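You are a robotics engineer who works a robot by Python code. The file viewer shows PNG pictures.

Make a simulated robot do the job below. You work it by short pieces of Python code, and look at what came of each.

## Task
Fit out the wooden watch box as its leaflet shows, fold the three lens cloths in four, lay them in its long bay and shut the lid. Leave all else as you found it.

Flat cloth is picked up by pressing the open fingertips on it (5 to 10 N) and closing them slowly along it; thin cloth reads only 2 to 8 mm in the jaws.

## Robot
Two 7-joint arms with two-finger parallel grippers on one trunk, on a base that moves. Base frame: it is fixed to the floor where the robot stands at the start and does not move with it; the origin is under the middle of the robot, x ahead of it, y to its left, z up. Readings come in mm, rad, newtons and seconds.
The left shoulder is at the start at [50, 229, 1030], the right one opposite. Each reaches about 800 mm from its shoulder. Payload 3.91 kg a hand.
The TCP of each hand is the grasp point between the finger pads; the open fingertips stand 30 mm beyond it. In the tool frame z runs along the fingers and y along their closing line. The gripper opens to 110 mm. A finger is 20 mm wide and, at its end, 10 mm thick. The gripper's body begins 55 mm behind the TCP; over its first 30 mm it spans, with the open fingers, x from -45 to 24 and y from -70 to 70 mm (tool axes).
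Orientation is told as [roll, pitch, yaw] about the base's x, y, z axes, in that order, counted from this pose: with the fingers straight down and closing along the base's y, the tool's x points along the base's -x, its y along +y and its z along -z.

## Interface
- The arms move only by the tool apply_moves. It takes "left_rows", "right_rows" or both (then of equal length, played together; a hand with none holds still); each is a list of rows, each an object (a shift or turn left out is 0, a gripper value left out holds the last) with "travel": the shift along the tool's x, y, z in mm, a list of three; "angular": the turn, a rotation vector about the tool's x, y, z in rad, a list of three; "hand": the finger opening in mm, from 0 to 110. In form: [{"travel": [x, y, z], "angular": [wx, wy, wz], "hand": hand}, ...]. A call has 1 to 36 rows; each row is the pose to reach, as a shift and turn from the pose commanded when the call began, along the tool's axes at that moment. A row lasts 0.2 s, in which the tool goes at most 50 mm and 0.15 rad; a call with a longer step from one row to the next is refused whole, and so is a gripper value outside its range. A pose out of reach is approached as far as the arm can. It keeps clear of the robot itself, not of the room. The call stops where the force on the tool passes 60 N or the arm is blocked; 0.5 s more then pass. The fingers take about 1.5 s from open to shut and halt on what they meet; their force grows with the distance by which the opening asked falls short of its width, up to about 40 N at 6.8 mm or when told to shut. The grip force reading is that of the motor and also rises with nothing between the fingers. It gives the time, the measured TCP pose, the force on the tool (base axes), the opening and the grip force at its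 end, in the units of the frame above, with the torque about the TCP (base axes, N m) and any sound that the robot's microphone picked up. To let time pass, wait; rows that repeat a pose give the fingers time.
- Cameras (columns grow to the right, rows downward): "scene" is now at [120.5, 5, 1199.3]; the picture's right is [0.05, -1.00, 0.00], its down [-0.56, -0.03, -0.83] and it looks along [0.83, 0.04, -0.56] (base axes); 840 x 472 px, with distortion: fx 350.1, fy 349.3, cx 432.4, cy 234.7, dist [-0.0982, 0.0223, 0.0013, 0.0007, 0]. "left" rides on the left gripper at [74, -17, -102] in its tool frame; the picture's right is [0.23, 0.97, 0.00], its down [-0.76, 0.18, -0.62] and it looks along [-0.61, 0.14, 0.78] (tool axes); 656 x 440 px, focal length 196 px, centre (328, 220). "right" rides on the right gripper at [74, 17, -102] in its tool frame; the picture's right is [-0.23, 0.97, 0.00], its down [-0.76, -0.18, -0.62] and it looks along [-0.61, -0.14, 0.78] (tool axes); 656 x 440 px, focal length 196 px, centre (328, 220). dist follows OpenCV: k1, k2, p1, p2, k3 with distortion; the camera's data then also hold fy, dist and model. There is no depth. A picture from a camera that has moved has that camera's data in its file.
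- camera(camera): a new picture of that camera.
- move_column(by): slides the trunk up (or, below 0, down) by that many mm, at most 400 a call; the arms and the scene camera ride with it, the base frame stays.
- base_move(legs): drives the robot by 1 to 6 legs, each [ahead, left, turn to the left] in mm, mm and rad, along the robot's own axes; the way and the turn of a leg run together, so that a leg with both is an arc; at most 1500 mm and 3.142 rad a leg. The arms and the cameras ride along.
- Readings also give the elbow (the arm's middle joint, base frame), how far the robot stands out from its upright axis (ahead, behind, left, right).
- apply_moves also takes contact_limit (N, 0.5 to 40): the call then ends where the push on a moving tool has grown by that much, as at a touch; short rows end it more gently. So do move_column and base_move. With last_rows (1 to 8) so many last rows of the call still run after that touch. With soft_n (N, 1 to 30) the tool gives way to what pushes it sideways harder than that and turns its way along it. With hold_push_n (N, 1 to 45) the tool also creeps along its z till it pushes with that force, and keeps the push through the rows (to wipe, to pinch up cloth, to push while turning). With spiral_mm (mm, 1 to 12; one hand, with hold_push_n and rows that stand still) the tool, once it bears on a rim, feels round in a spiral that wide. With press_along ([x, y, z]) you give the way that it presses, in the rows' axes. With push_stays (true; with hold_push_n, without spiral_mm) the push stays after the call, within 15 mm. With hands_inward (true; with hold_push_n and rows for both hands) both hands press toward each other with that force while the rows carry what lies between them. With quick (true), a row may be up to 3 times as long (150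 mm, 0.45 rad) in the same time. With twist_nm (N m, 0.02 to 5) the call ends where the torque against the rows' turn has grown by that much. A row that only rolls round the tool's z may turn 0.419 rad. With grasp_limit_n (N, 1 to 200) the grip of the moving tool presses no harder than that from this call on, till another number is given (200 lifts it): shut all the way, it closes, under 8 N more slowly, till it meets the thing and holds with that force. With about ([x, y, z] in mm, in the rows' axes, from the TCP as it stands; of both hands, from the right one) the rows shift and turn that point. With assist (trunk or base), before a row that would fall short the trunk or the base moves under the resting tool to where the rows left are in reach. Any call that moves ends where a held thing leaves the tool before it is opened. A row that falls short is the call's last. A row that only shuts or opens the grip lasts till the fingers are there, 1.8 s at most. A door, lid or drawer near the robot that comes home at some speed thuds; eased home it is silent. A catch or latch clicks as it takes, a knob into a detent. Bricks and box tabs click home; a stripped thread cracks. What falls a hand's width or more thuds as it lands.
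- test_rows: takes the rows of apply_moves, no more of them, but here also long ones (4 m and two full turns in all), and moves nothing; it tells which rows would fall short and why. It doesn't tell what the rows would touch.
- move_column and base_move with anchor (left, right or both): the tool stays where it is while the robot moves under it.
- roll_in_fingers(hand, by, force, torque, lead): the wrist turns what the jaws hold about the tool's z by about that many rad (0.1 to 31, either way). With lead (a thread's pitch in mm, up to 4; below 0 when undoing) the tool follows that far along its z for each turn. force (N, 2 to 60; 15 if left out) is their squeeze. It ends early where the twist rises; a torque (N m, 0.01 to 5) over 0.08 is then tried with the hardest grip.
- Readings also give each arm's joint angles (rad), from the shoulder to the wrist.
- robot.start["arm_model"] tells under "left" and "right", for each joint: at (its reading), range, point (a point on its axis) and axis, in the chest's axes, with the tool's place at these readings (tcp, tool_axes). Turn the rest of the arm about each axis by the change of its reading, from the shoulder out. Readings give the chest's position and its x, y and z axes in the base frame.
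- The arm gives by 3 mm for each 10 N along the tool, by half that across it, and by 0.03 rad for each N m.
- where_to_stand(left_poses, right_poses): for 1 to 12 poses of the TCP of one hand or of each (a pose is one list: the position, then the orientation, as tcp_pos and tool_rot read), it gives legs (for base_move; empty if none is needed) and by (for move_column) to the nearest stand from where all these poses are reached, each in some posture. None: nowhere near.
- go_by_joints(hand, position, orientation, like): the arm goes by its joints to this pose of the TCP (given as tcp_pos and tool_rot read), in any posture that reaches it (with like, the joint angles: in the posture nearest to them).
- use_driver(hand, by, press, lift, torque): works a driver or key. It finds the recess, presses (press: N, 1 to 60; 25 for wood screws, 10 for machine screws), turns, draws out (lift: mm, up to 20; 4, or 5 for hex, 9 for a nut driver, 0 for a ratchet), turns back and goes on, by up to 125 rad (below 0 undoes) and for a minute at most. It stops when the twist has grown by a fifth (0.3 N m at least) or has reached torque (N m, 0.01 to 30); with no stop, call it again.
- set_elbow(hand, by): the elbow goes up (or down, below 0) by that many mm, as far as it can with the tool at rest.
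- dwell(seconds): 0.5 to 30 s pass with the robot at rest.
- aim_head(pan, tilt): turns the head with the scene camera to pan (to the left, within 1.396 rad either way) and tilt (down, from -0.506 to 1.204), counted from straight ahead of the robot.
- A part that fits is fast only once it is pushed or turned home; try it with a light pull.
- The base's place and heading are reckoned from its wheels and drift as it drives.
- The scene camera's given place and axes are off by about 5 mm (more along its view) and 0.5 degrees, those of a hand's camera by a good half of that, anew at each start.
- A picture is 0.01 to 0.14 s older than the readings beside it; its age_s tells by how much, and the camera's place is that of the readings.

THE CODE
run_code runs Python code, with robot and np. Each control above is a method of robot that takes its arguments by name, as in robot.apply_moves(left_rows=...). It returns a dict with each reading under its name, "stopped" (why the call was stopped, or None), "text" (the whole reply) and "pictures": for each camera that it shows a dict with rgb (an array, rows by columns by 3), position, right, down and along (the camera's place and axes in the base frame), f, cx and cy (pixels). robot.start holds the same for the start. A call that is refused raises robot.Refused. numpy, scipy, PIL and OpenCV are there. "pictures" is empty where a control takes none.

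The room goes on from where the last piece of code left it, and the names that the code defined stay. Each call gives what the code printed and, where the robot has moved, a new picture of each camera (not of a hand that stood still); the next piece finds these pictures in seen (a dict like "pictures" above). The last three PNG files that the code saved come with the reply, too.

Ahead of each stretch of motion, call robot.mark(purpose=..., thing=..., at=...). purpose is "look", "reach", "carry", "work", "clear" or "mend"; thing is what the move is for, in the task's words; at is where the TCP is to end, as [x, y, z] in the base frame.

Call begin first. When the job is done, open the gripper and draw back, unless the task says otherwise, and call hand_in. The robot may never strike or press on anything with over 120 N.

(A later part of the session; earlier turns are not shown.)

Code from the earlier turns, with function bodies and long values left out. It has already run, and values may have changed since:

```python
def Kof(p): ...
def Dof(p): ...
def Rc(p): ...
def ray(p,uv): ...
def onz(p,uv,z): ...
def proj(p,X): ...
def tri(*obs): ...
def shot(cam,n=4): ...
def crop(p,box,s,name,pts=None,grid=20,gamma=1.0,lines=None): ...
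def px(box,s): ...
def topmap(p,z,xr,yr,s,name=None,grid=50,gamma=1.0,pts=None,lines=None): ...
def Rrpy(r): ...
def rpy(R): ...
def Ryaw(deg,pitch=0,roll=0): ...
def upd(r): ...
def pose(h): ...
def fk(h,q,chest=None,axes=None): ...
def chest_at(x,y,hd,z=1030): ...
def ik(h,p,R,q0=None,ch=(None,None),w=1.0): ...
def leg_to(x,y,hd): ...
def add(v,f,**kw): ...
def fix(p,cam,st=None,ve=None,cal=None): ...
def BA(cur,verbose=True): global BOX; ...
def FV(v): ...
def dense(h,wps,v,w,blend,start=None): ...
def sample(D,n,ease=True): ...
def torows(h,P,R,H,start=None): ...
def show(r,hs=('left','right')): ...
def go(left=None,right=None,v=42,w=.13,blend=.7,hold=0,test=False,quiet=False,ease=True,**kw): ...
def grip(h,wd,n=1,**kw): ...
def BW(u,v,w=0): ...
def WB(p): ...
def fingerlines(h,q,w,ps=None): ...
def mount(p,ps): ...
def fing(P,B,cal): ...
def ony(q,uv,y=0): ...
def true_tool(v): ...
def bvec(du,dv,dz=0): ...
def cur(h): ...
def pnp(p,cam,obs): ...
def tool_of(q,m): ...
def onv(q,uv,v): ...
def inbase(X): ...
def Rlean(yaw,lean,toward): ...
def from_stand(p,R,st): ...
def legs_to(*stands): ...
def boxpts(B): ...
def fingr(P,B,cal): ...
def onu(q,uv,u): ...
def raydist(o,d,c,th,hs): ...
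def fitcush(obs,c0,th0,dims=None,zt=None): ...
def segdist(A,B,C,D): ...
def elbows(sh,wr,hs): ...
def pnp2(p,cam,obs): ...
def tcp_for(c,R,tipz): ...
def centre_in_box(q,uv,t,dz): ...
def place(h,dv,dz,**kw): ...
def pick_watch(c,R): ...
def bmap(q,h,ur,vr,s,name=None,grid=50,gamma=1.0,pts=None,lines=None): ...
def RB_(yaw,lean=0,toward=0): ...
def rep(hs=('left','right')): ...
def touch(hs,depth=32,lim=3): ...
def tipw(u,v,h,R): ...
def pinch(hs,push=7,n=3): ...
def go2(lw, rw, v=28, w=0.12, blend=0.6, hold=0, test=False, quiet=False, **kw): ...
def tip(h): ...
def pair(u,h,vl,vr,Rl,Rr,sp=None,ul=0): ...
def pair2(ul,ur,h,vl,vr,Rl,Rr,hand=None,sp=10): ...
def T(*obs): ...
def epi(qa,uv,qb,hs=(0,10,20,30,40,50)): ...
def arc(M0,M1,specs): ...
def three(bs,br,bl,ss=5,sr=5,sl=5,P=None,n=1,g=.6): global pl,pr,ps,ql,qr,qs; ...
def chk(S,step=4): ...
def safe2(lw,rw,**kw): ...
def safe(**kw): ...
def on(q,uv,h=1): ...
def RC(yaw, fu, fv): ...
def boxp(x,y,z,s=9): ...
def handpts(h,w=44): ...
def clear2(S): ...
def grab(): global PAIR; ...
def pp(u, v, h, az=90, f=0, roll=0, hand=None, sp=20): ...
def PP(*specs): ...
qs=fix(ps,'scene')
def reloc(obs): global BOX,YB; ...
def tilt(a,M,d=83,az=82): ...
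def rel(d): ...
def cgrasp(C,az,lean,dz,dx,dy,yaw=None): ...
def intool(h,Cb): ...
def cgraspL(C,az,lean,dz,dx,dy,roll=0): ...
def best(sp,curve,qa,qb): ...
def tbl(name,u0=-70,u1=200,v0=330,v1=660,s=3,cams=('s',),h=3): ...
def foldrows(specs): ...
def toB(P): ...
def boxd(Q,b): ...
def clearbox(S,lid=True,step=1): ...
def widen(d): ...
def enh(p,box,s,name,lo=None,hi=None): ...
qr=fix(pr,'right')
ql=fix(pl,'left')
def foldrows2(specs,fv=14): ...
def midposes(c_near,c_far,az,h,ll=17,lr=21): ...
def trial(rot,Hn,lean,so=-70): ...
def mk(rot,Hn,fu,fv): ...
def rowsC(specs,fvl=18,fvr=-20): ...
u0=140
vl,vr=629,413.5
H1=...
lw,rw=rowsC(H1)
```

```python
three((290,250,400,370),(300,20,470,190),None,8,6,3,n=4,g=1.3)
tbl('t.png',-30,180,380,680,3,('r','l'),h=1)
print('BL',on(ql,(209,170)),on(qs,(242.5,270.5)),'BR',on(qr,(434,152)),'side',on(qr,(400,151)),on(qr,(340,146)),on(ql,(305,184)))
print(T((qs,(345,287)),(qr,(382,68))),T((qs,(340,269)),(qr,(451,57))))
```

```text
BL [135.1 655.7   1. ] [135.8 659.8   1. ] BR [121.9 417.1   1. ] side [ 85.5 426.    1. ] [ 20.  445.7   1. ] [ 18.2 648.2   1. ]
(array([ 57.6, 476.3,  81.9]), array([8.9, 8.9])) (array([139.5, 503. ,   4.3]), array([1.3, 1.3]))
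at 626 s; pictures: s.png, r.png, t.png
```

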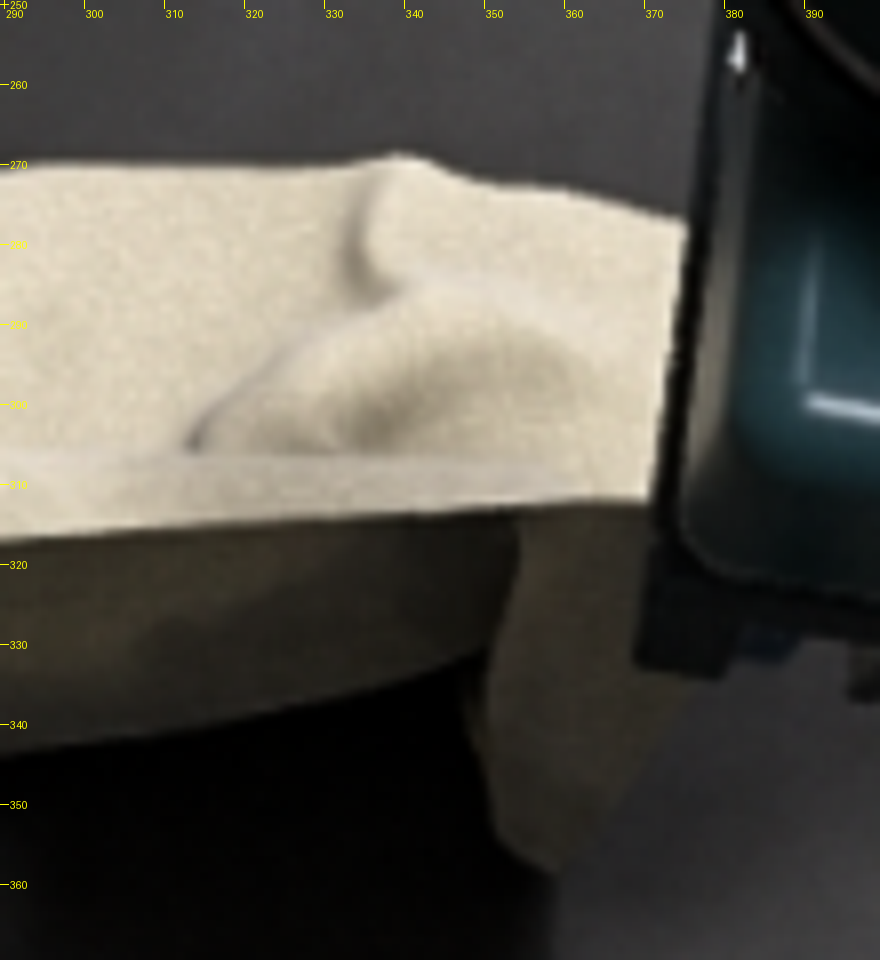

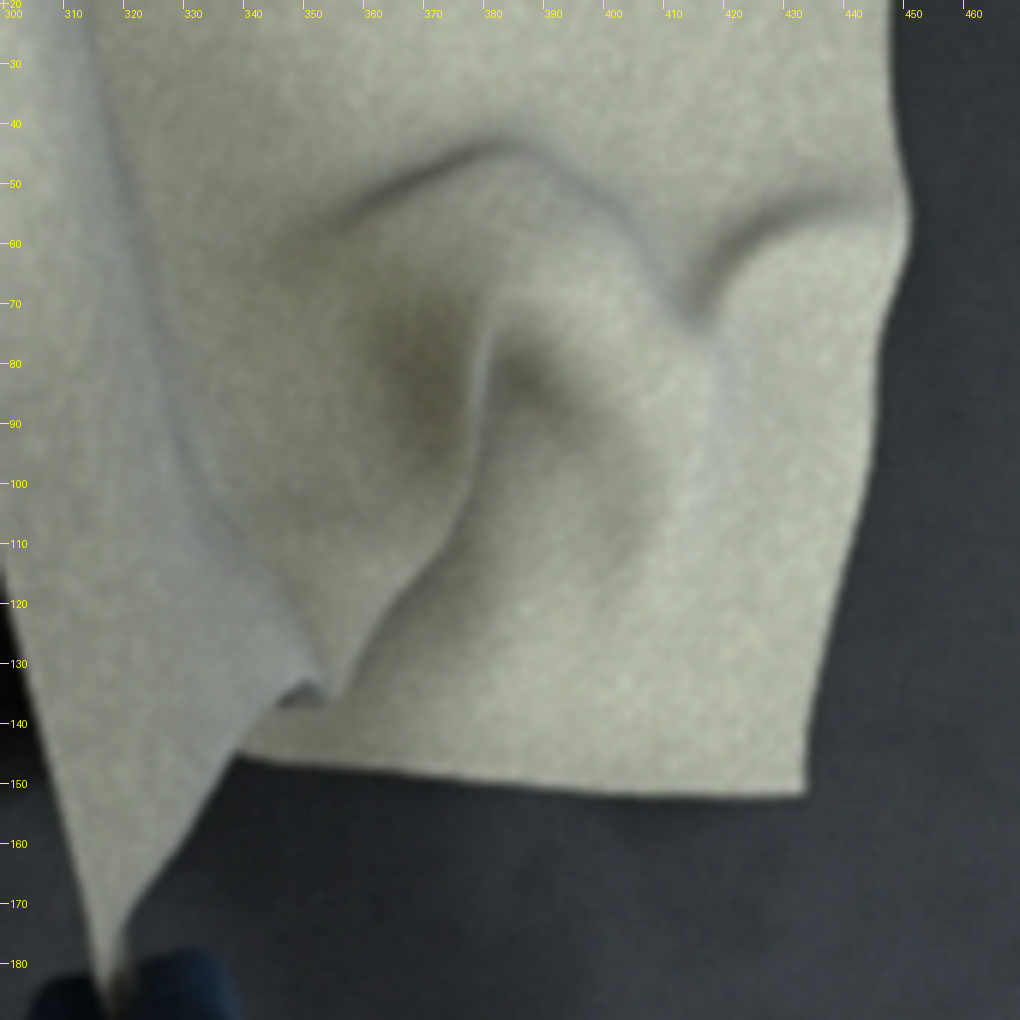

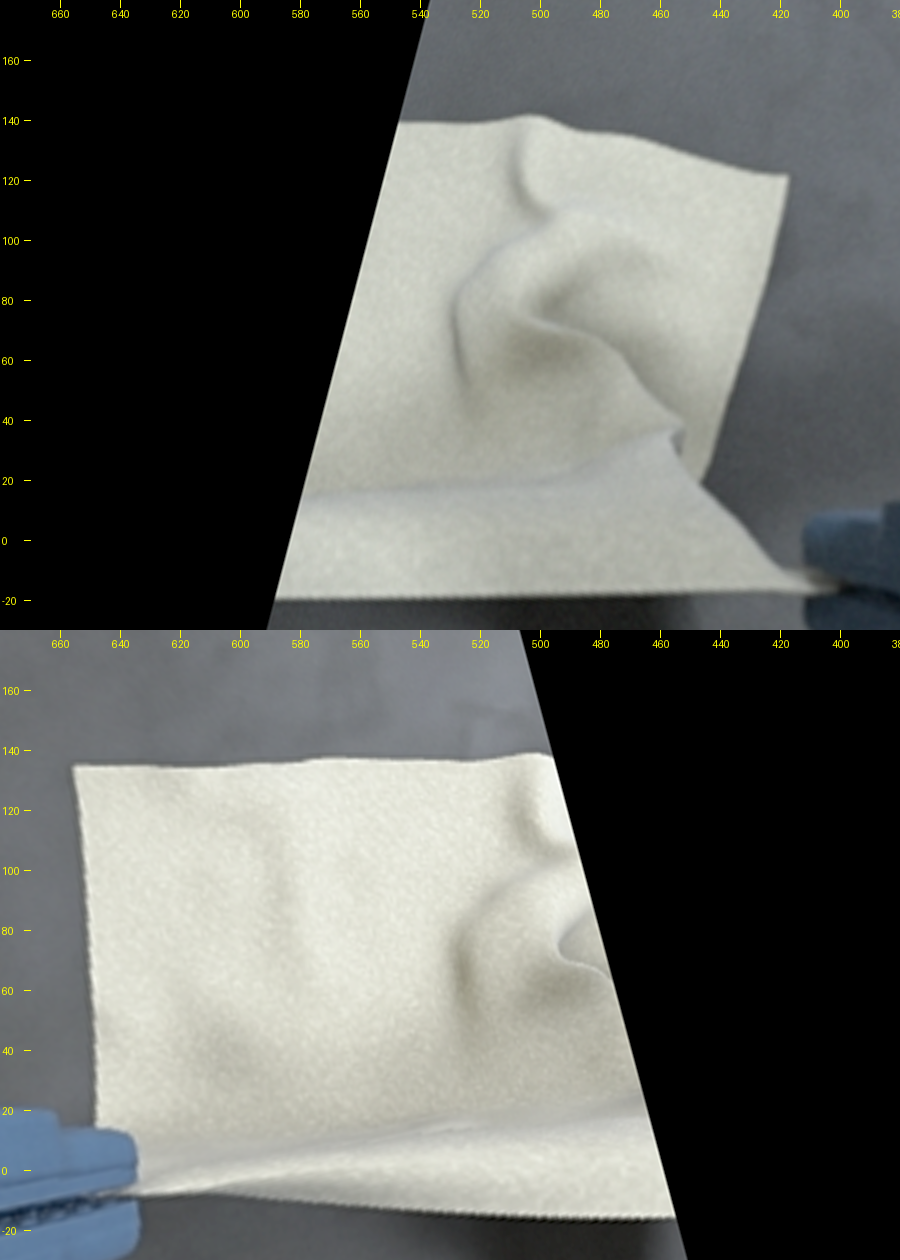

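```python
lw,rw=rowsC([(40,39,160,157,0,vl,vr,13,90,270)],fvl=21,fvr=-3)
S=go2(lw,rw,test=True);print(clear2(S))
robot.mark(purpose='mend',thing='cream lens cloth: let out the wrinkle at its right side',at=rw[-1][0].round().tolist())
if min(clear2(S))>20:
    r=safe2(lw,rw,w=.06)
    print(tip('left'),tip('right'))
    three((160,160,440,380),(220,0,500,240),(180,0,460,240),3.5,3,3,n=1,g=.9)
```

```text
7 rows; every row is in reach
[98, 92, 87, 82, 77, 73, 71]
t 627.7 stopped: None
  left [649.5, 544.7, 937.3] [ 0.2 21.1 82. ] F [0.0, -0.4, -0.6] T [0.03, 0.0, 0.01] w 1.8 g 33.7 q [-0.61  1.48  0.98  2.26 -1.12  1.63 -0.76] el [466.9, 821.0, 1017.0]
  right [617.6, 319.9, 932.7] [ -0.2   3.  -98.2] F [0.5, 0.5, 0.0] T [-0.06, 0.08, 0.06] w 1.8 g 40.1 q [ 1.7   0.03 -1.39  1.78 -1.41  1.67  0.12] el [589.0, 14.2, 1073.1]
   ["left joints allow a turn about the tool's z of: [2.269, -3.665]", "right joints allow a turn about the tool's z of: [2.967, -3.142]", 'stops so far: 1']
[ 39.056 629.545 160.385] [ 39.407 414.845 153.817]
at 628 s; pictures: scene, right, left, s.png, r.png, l.png
```

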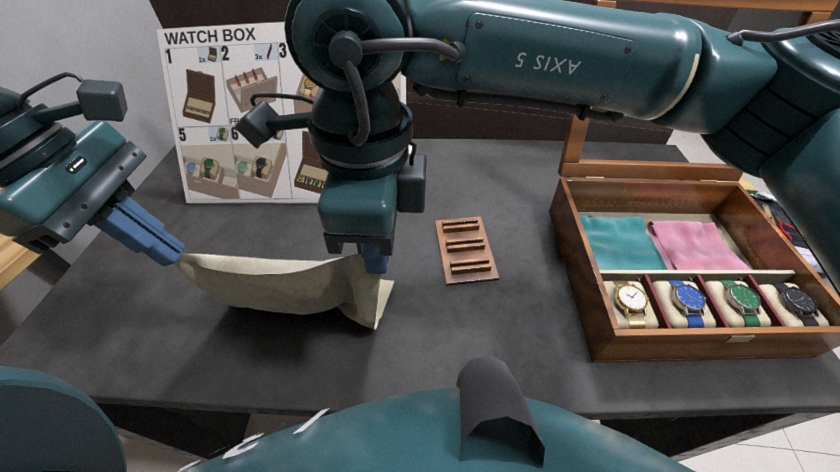

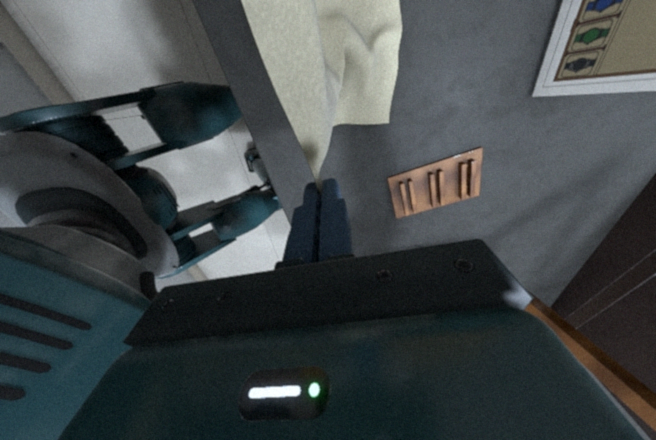

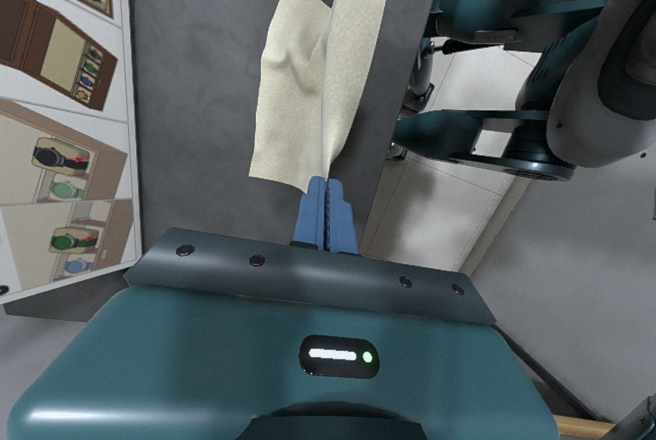

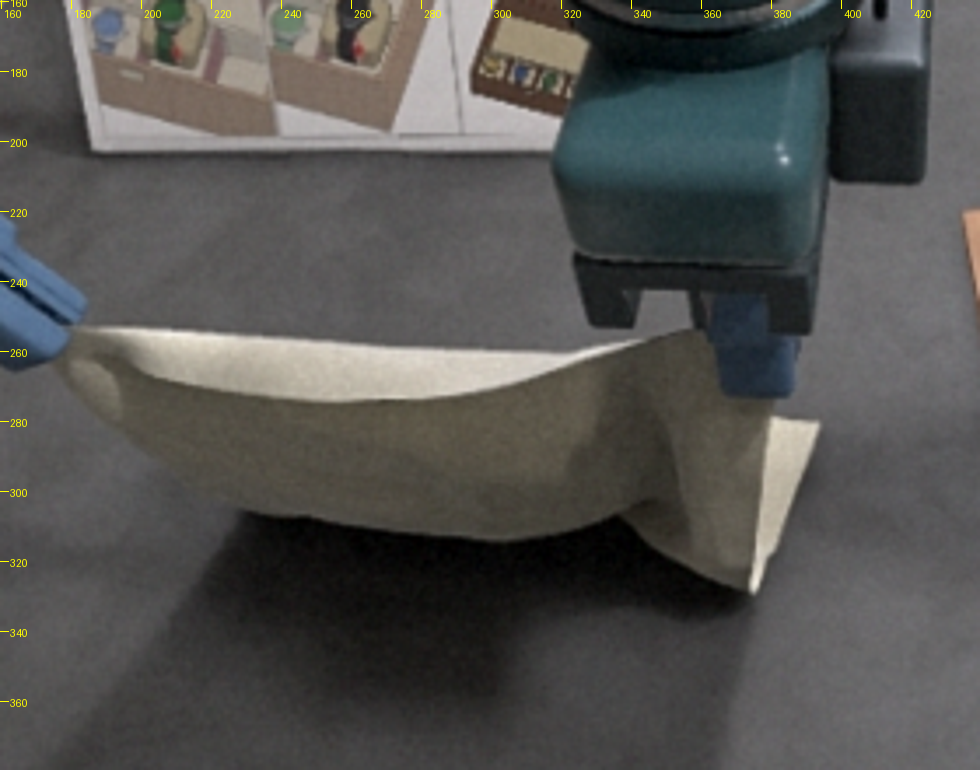

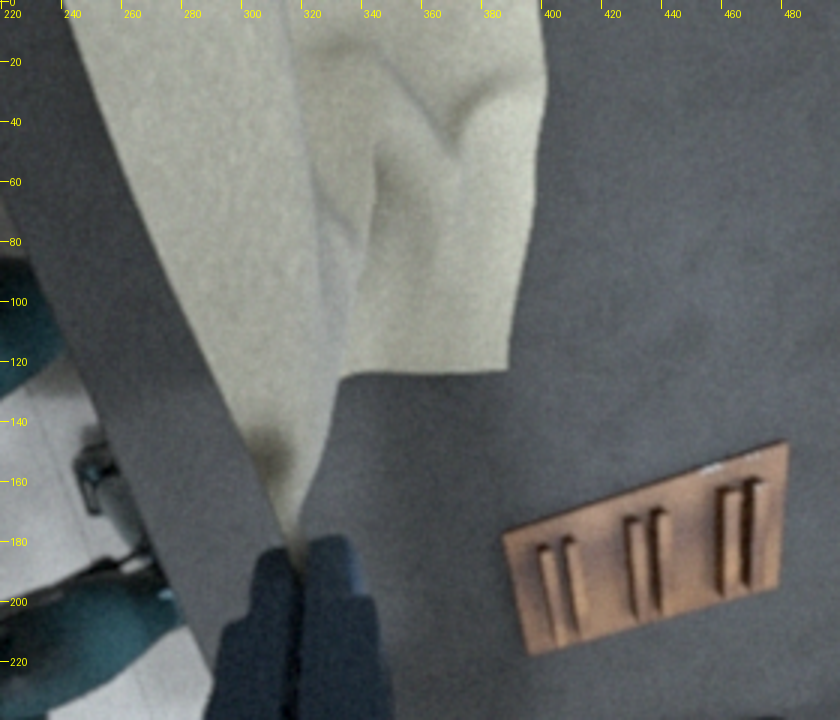

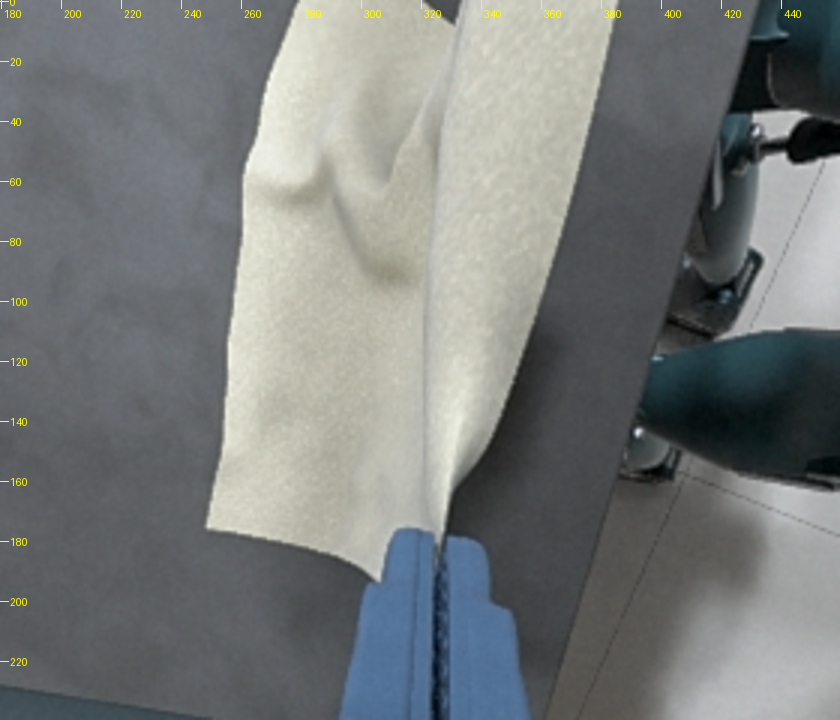

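```python
vl,vr=630,406
lw,rw=rowsC([(92,90,206,210,0,vl,vr+3,14,90,270),(138,137,240,244,0,vl,vr,12,90,270),(146,145,252,254,0,vl,vr,7,90,270)],fvl=21,fvr=0)
S=go2(lw,rw,test=True);print(clear2(S))
r=safe2(lw,rw)
print(tip('left'),tip('right'))
```

```text
14 rows; every row is in reach
[71, 70, 70, 70, 69, 69, 70, 70, 71, 71, 72, 72, 72, 72]
t 631.0 stopped: None
  left [755.7, 530.7, 1028.2] [ 0.2 21.1 82.1] F [-0.3, -1.0, -0.8] T [-0.02, -0.02, 0.02] w 1.8 g 33.3 q [-0.66  1.92  1.02  1.76 -0.92  1.61 -0.93] el [538.9, 777.9, 1123.0]
  right [722.6, 299.6, 1028.9] [ -0.1   0.  -98.2] F [0.2, 1.4, -0.3] T [-0.07, 0.02, 0.05] w 1.8 g 39.9 q [ 1.98 -0.06 -1.48  1.21 -1.21  1.76 -0.34] el [572.0, 48.2, 1155.1]
   ["left joints allow a turn about the tool's z of: [2.094, -4.538]", "right joints allow a turn about the tool's z of: [3.84, -2.618]", 'stops so far: 1']
[146.189 630.784 251.285] [146.285 408.118 249.976]
at 631 s; pictures: scene, right, left
```

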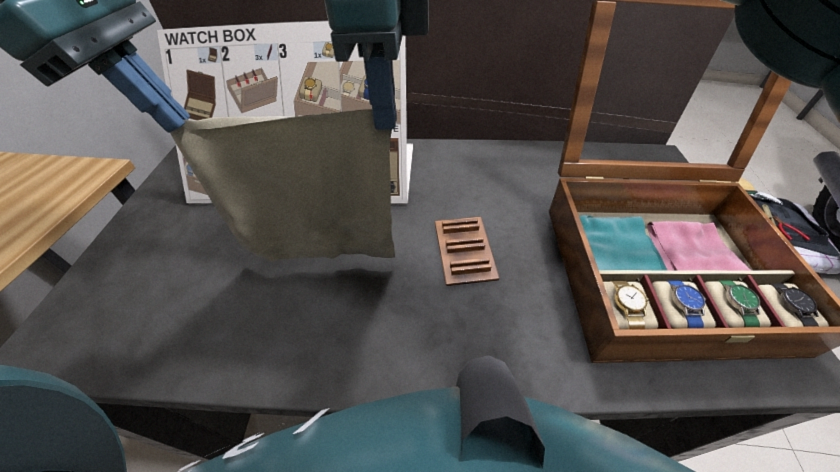

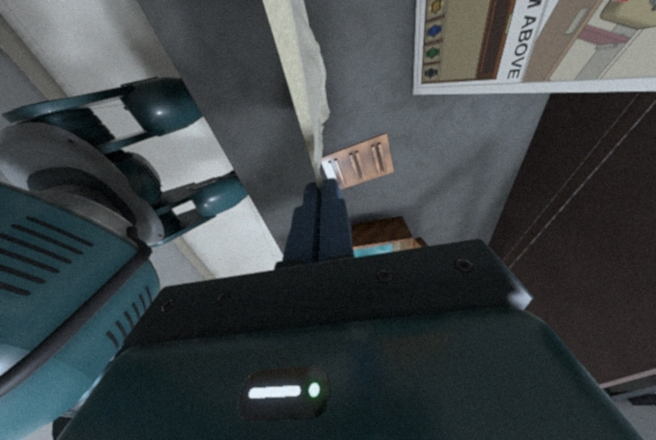

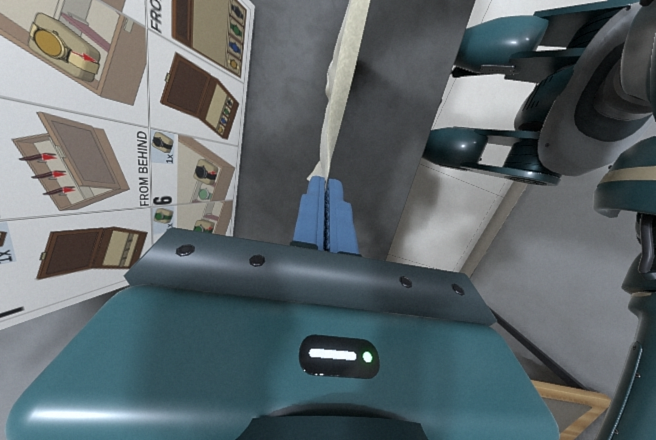

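```python
three((120,60,420,330),(200,0,450,230),(200,0,450,230),3.3,3,3,n=1,g=.8)
```

```text
at 632 s; pictures: s.png, r.png, l.png
```

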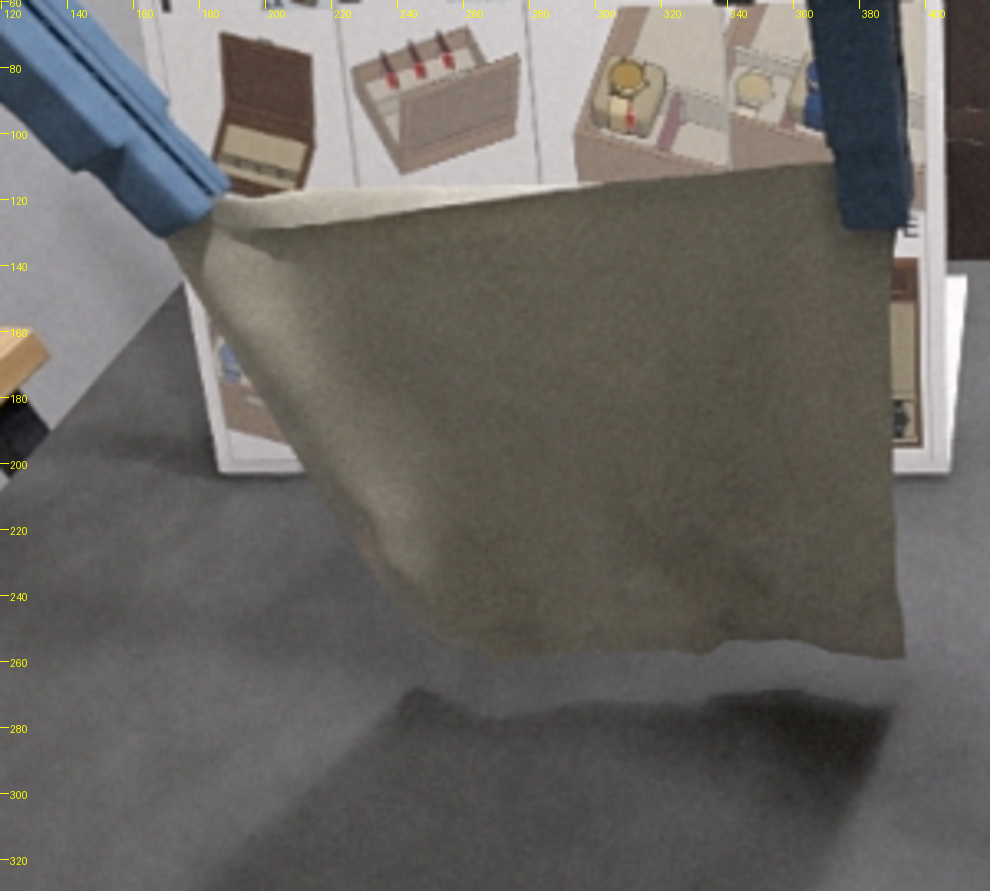

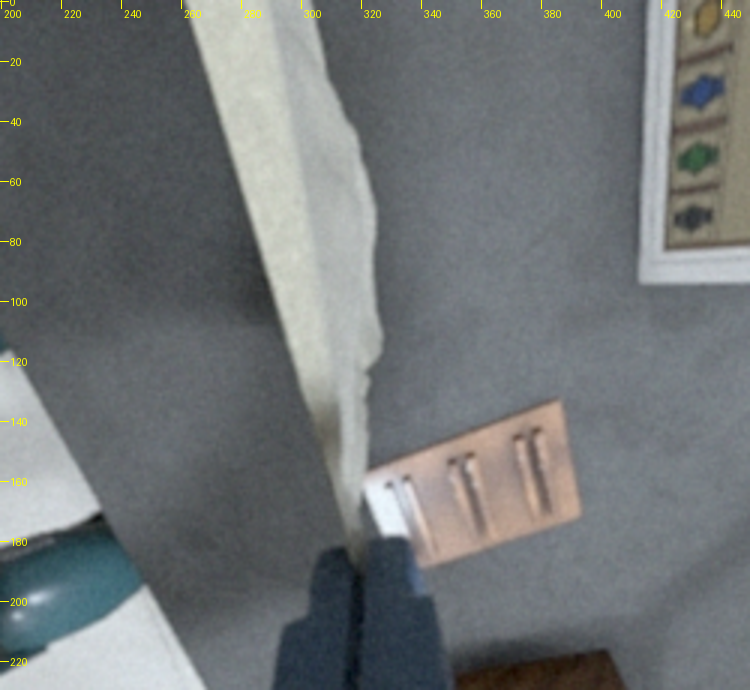

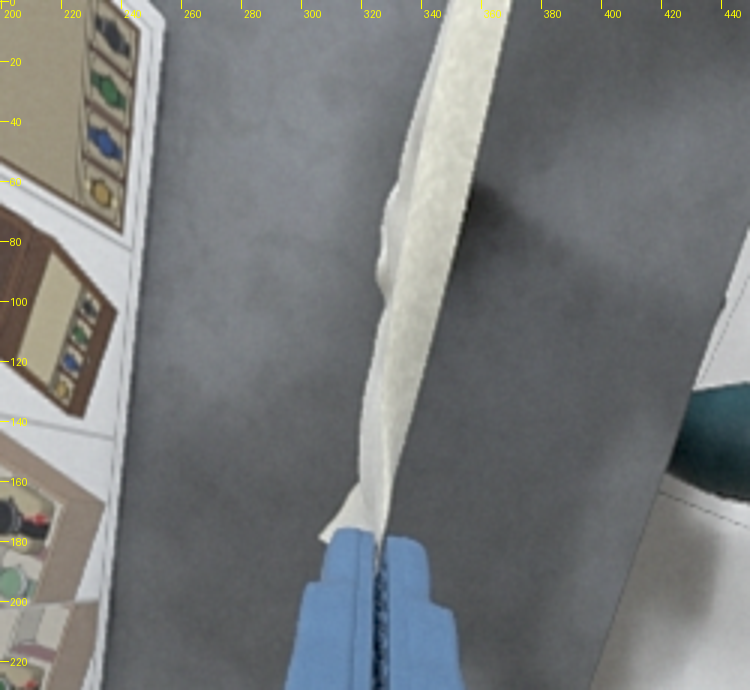

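```python
u0=144;vl,vr=629.5,406.5
H1=[(u0+1,u0,234,237,0,vl,vr,8,90,270),(u0-12,u0-13,218,221,0,vl,vr,8,90,270),(u0-48,u0-49,193,196,-1,vl,vr,12,90,270),(u0-140,u0-141,108,111,0,vl,vr,16,90,270)]
lw,rw=rowsC(H1,fvl=21,fvr=0)
robot.mark(purpose='work',thing='cream lens cloth: lay its lower half on the table',at=lw[-1][0].round().tolist())
r=safe2(lw,rw)
print(tip('left'),tip('right'))
three((120,180,460,400),(200,0,520,260),(150,0,470,260),3,2.8,3,n=1,g=.9)
```

```text
t 636.3 stopped: None
  left [614.3, 549.4, 884.8] [ 0.2 20.7 82.2] F [0.0, -0.9, -0.2] T [0.05, 0.0, 0.02] w 1.8 g 33.8 q [-0.71  1.29  0.96  2.42 -1.28  1.63 -0.78] el [425.9, 822.9, 971.1]
  right [581.8, 319.2, 886.0] [ -0.1  -0.4 -98.1] F [0.8, 1.2, 0.2] T [-0.08, 0.11, 0.05] w 1.8 g 40.6 q [ 1.83  0.01 -1.62  1.9  -1.34  1.45  0.21] el [583.0, 22.0, 1109.9]
   ["left joints allow a turn about the tool's z of: [2.269, -3.84]", "right joints allow a turn about the tool's z of: [3.316, -3.142]", 'stops so far: 1']
[  3.617 629.389 107.81 ] [  4.129 407.294 107.077]
at 636 s; pictures: scene, right, left, s.png, r.png, l.png
```

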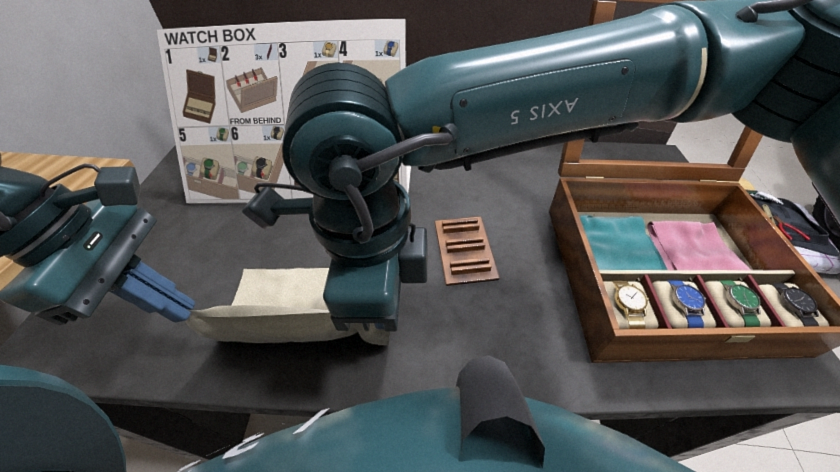

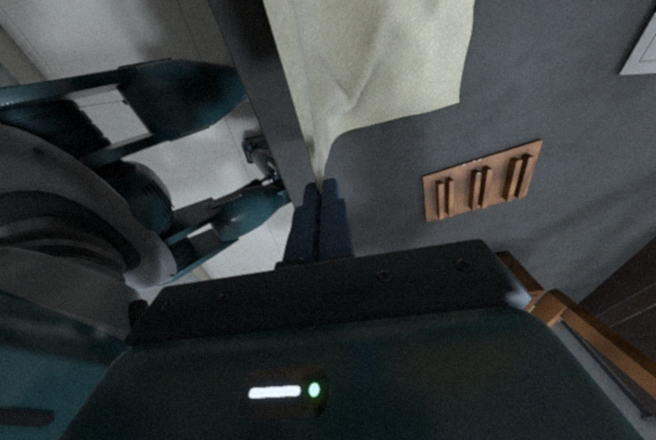

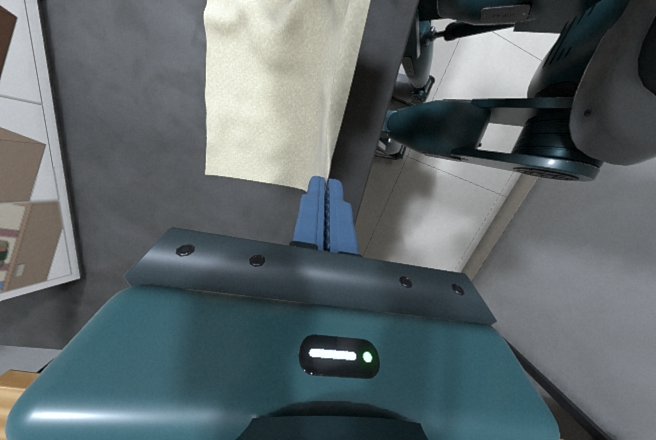

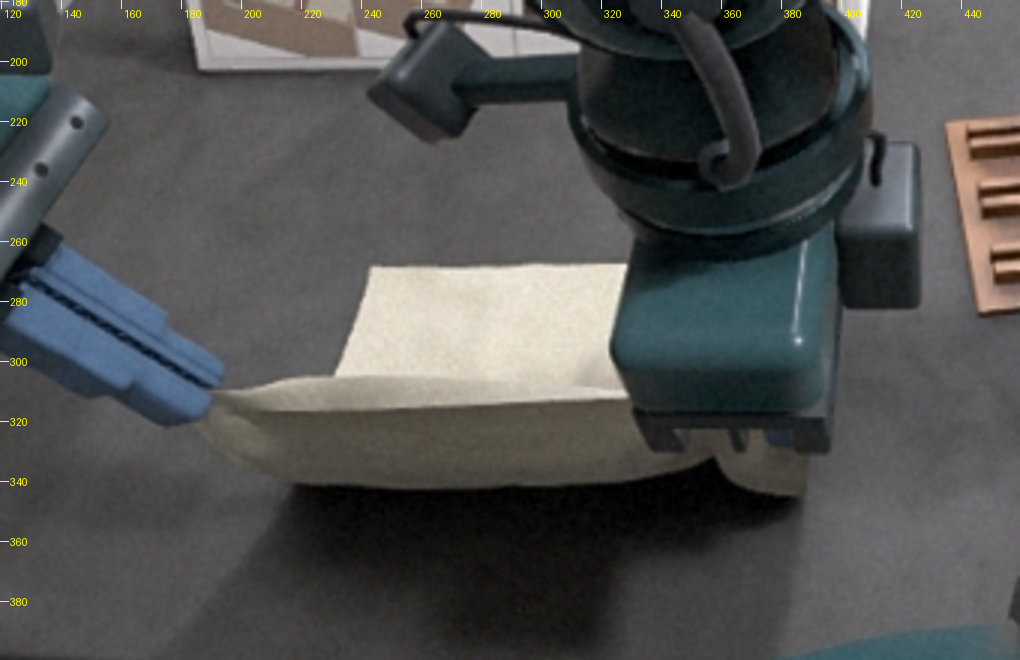

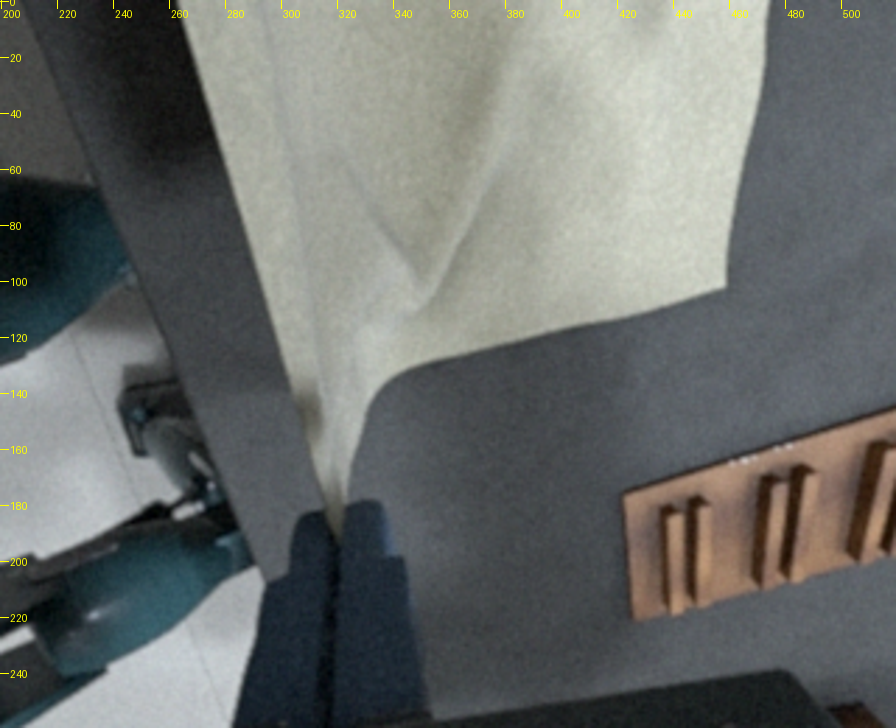

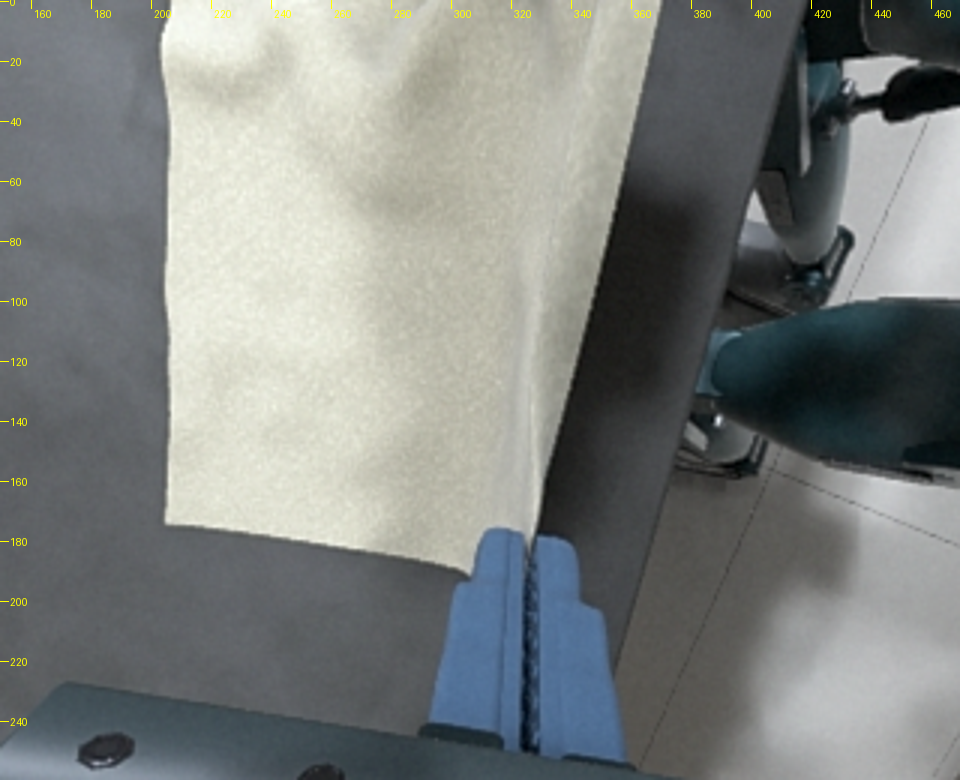

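```python
print('BL',on(ql,(204.5,174)),on(qs,(243,268.5)),'BR',on(qr,(459,102)),'side R',on(qr,(400,116)),on(qr,(345,131)),'side L',on(ql,(260,181)),on(ql,(300,189)))
tbl('t.png',-30,180,380,680,2.5,('r','l'),h=1)
```

```text
BL [139.8 657.    1. ] [140.  660.8   1. ] BR [147.5 417.3   1. ] side R [ 88.4 417.9   1. ] [ 28.5 416.5   1. ] side L [ 73.9 651.7   1. ] [ 22.9 651.4   1. ]
at 636 s; pictures: t.png
```

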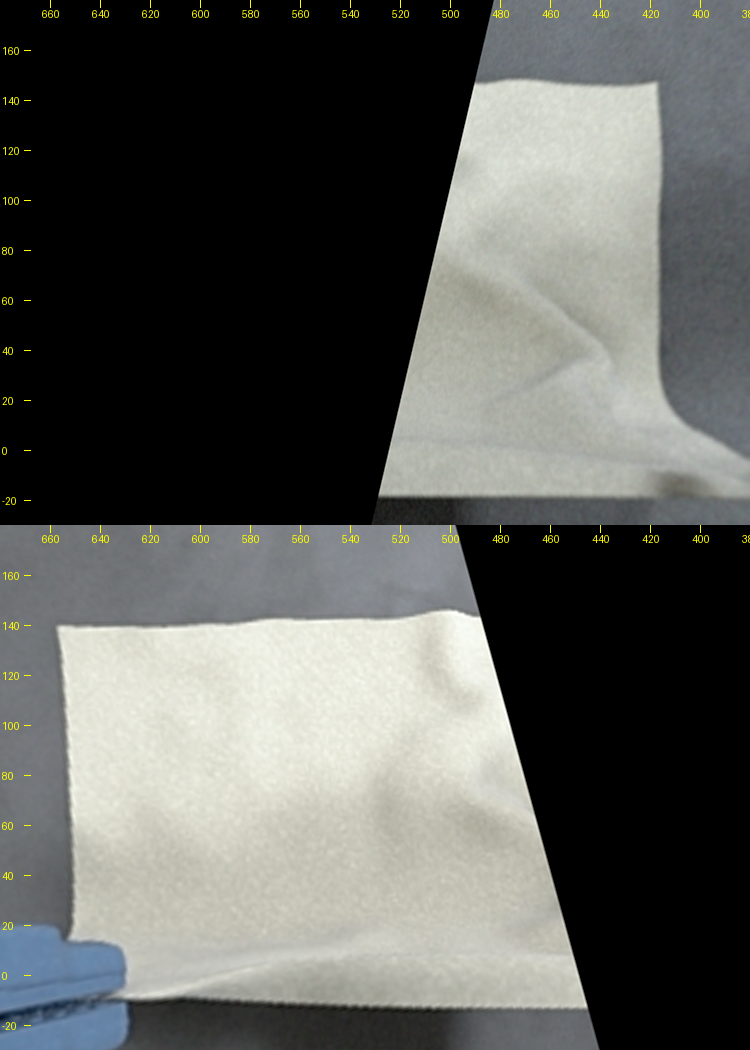

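```python
H2=[(36,39,97,100,5,vl+3,vr+3,12),(75,80,72,75,12,vl+7,vr+7,12),(106,111,40,43,19,vl+10,vr+10,10),(122,127,16,18,22,vl+11,vr+11.5,7)]
lw,rw=rowsC(H2[:3],fvl=20,fvr=0);a,b=rowsC(H2[3:],fvl=18,fvr=0);lw+=a;rw+=b
robot.mark(purpose='work',thing='cream lens cloth: first fold',at=lw[-1][0].round().tolist())
r=safe2(lw,rw)
print(tip('left'),tip('right'))
three((160,180,460,400),(180,0,480,260),(180,0,480,260),3.3,3,3,n=1,g=1)
```

```text
t 640.5 stopped: None
  left [743.4, 541.4, 791.4] [22.7 17.6 85.8] F [-0.7, -0.5, -0.3] T [0.03, -0.06, 0.05] w 1.8 g 33.3 q [-0.99  2.16  0.51  1.67 -0.78  1.23 -1.27] el [606.0, 730.0, 1115.0]
  right [716.5, 311.6, 790.9] [-22.2  -0.2 -98. ] F [-0.3, 1.4, 0.0] T [-0.13, -0.04, 0.04] w 1.8 g 40.2 q [ 1.51 -0.16 -1.71  1.01 -1.21  1.61 -0.5 ] el [597.1, 72.9, 1010.0]
   ["left joints allow a turn about the tool's z of: [1.745, -4.712]", "right joints allow a turn about the tool's z of: [3.665, -2.443]", 'stops so far: 1']
[121.591 641.279  16.092] [127.28  418.979  14.195]
at 641 s; pictures: scene, right, left, s.png, r.png, l.png
```

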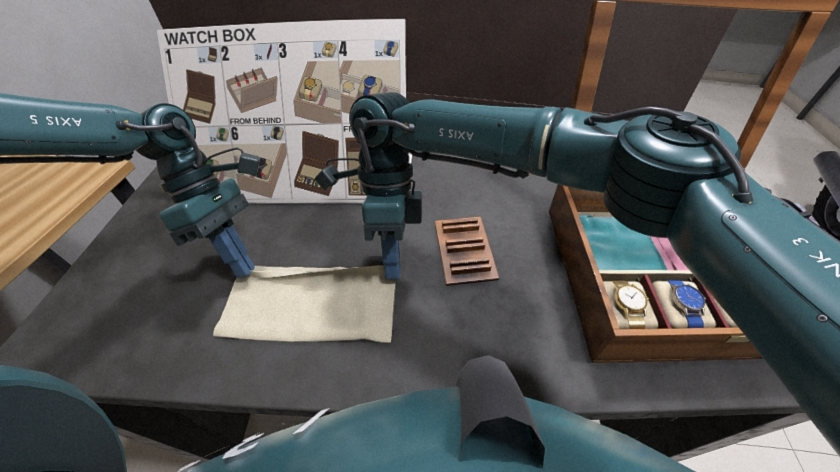

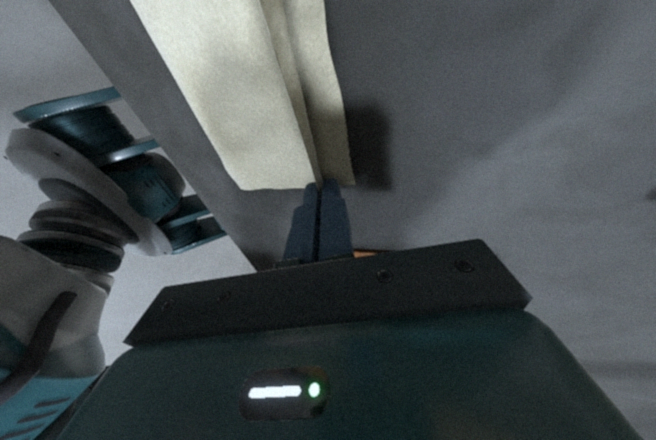

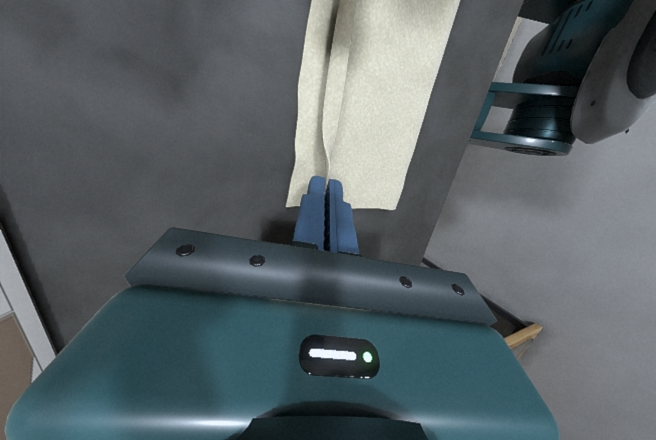

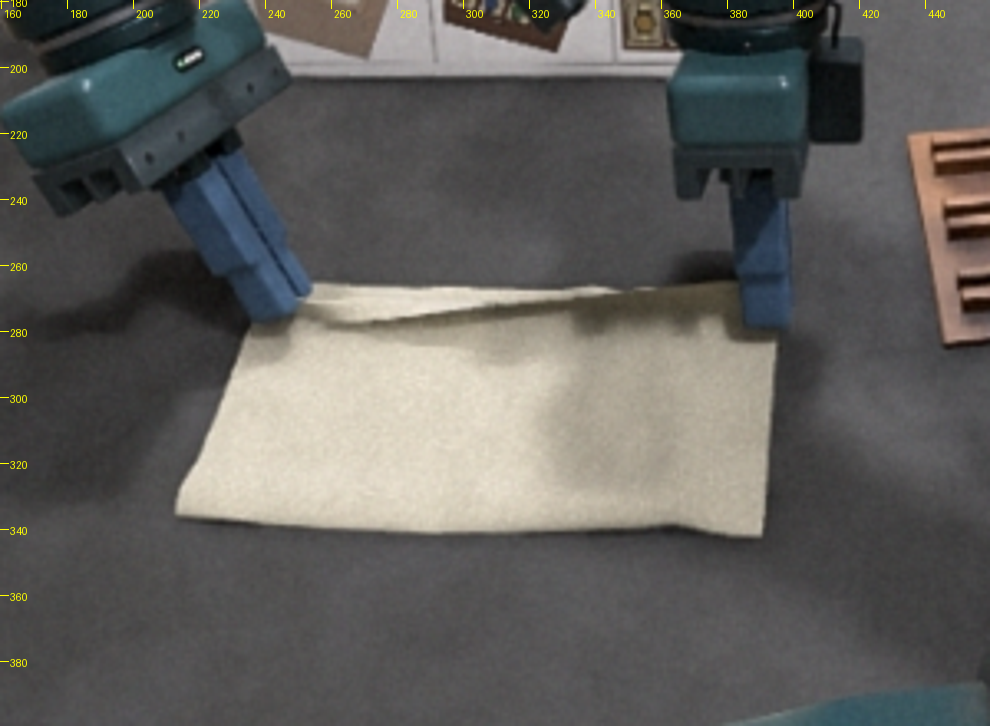

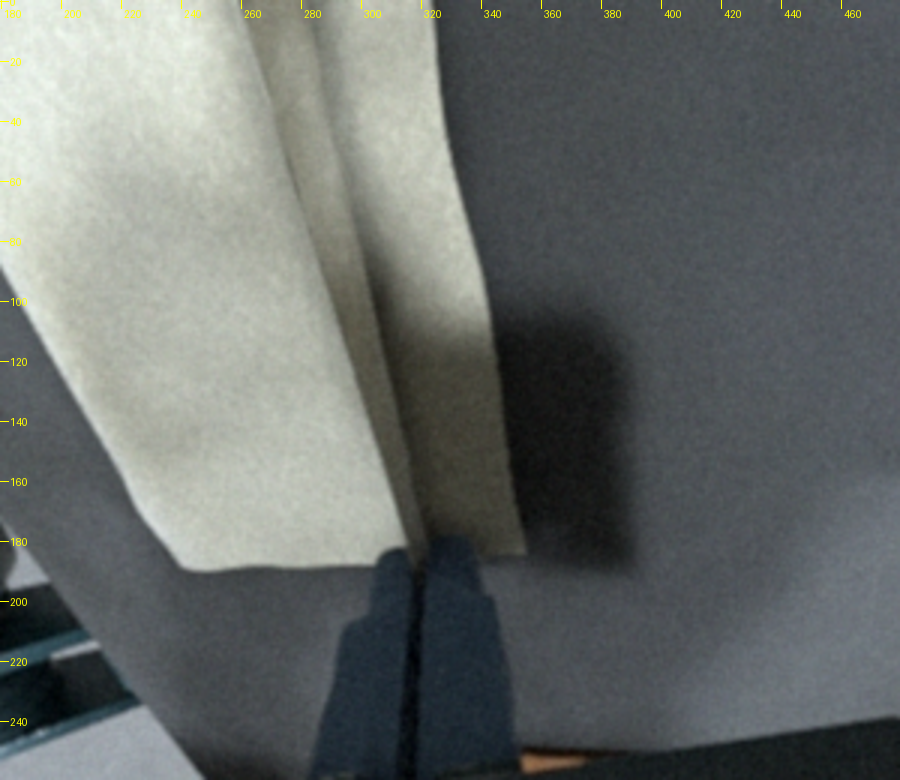

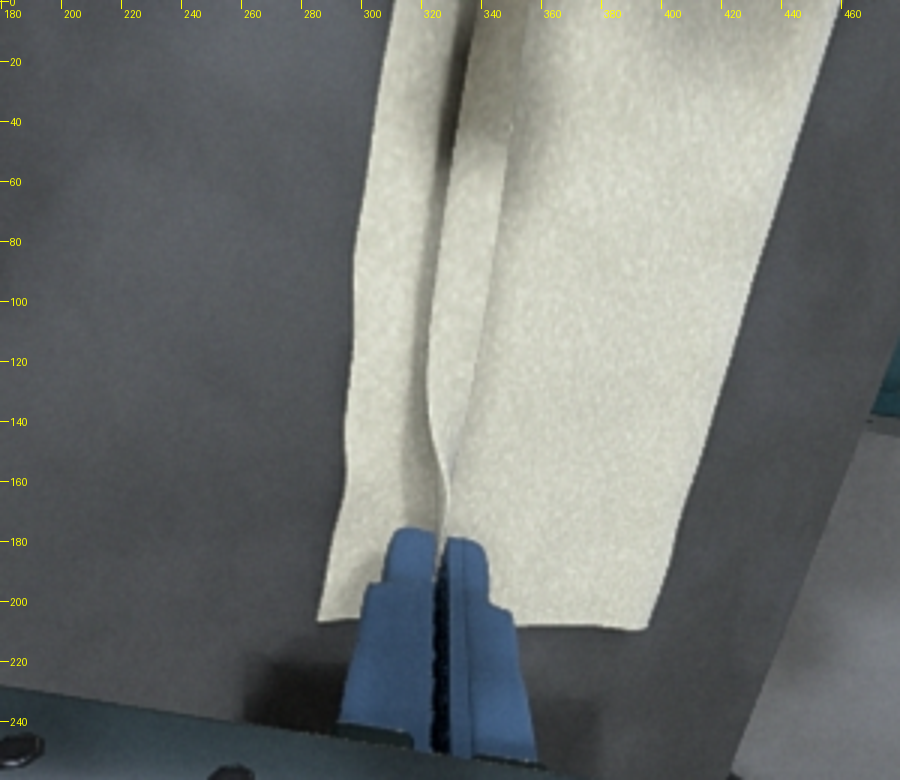

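```python
print('BL',on(ql,(286,206)),'BR',on(qr,(355,184)),'fold',on(qs,(212,335),4),on(qs,(300,341),4),on(qs,(390,342),4))
lw,rw=rowsC([(124,129.5,17,18,34,vl+11.5,vr+11,4)],fvl=13,fvr=0)
S=go2(lw,rw,w=.06,test=True);print(clear2(S))
for h in S:
    Q=toB(S[h][0][-1]+handpts(h,18)@S[h][1][-1].T);print(h,'min h',Q[:,2].min().round(),'max u',Q[Q[:,0].argmax()].round())
print(T((qs,(405,20)),(qs,(405,20))) if False else [on(qs,(405,20),h) for h in(250,280,310)])
```

```text
BL [145.1 660.3   1. ] BR [145.8 416.9   1. ] fold [ 25.5 661.8   4. ] [ 21.7 536.7   4. ] [ 23.5 417.8   4. ]
6 rows; every row is in reach
[58, 56, 53, 51, 49, 48]
left min h 3.0 max u [309. 694. 205.]
right min h 6.0 max u [316. 417. 212.]
[array([481.7, 414.6, 250. ]), array([373.7, 405.5, 280. ]), array([265.6, 396.4, 310. ])]
at 641 s; pictures: scene
```

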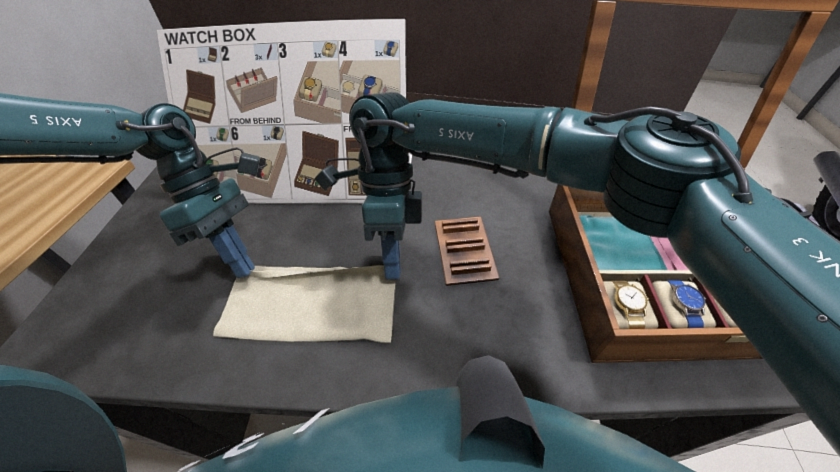

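```python
lw,rw=rowsC([(127,130,17,18,31,vl+12,vr+11,4)],fvl=14,fvr=0)
r=safe2(lw,rw,w=.06)
print(tip('left'),tip('right'))
three((160,180,460,400),(180,0,480,260),(180,0,480,260),3.3,3,3,n=1,g=1)
```

```text
t 641.8 stopped: None
  left [752.1, 537.9, 790.2] [31.9 13.1 85.7] F [-0.7, -0.6, -0.2] T [0.0, -0.05, 0.06] w 1.8 g 34.1 q [-1.08  2.33  0.48  1.51 -0.65  1.37 -1.32] el [639.0, 686.0, 1120.0]
  right [723.8, 310.6, 789.2] [-31.    0.1 -97.9] F [-0.2, 1.4, -0.3] T [-0.09, -0.02, 0.01] w 1.8 g 39.9 q [ 1.46 -0.26 -1.7   0.74 -1.14  1.76 -0.65] el [595.1, 103.9, 996.1]
   ["left joints allow a turn about the tool's z of: [1.745, -4.538]", "right joints allow a turn about the tool's z of: [3.84, -2.269]", 'stops so far: 1']
[126.239 641.349  16.476] [130.52 419.16  14.56]
at 642 s; pictures: scene, right, left, s.png, r.png, l.png
```

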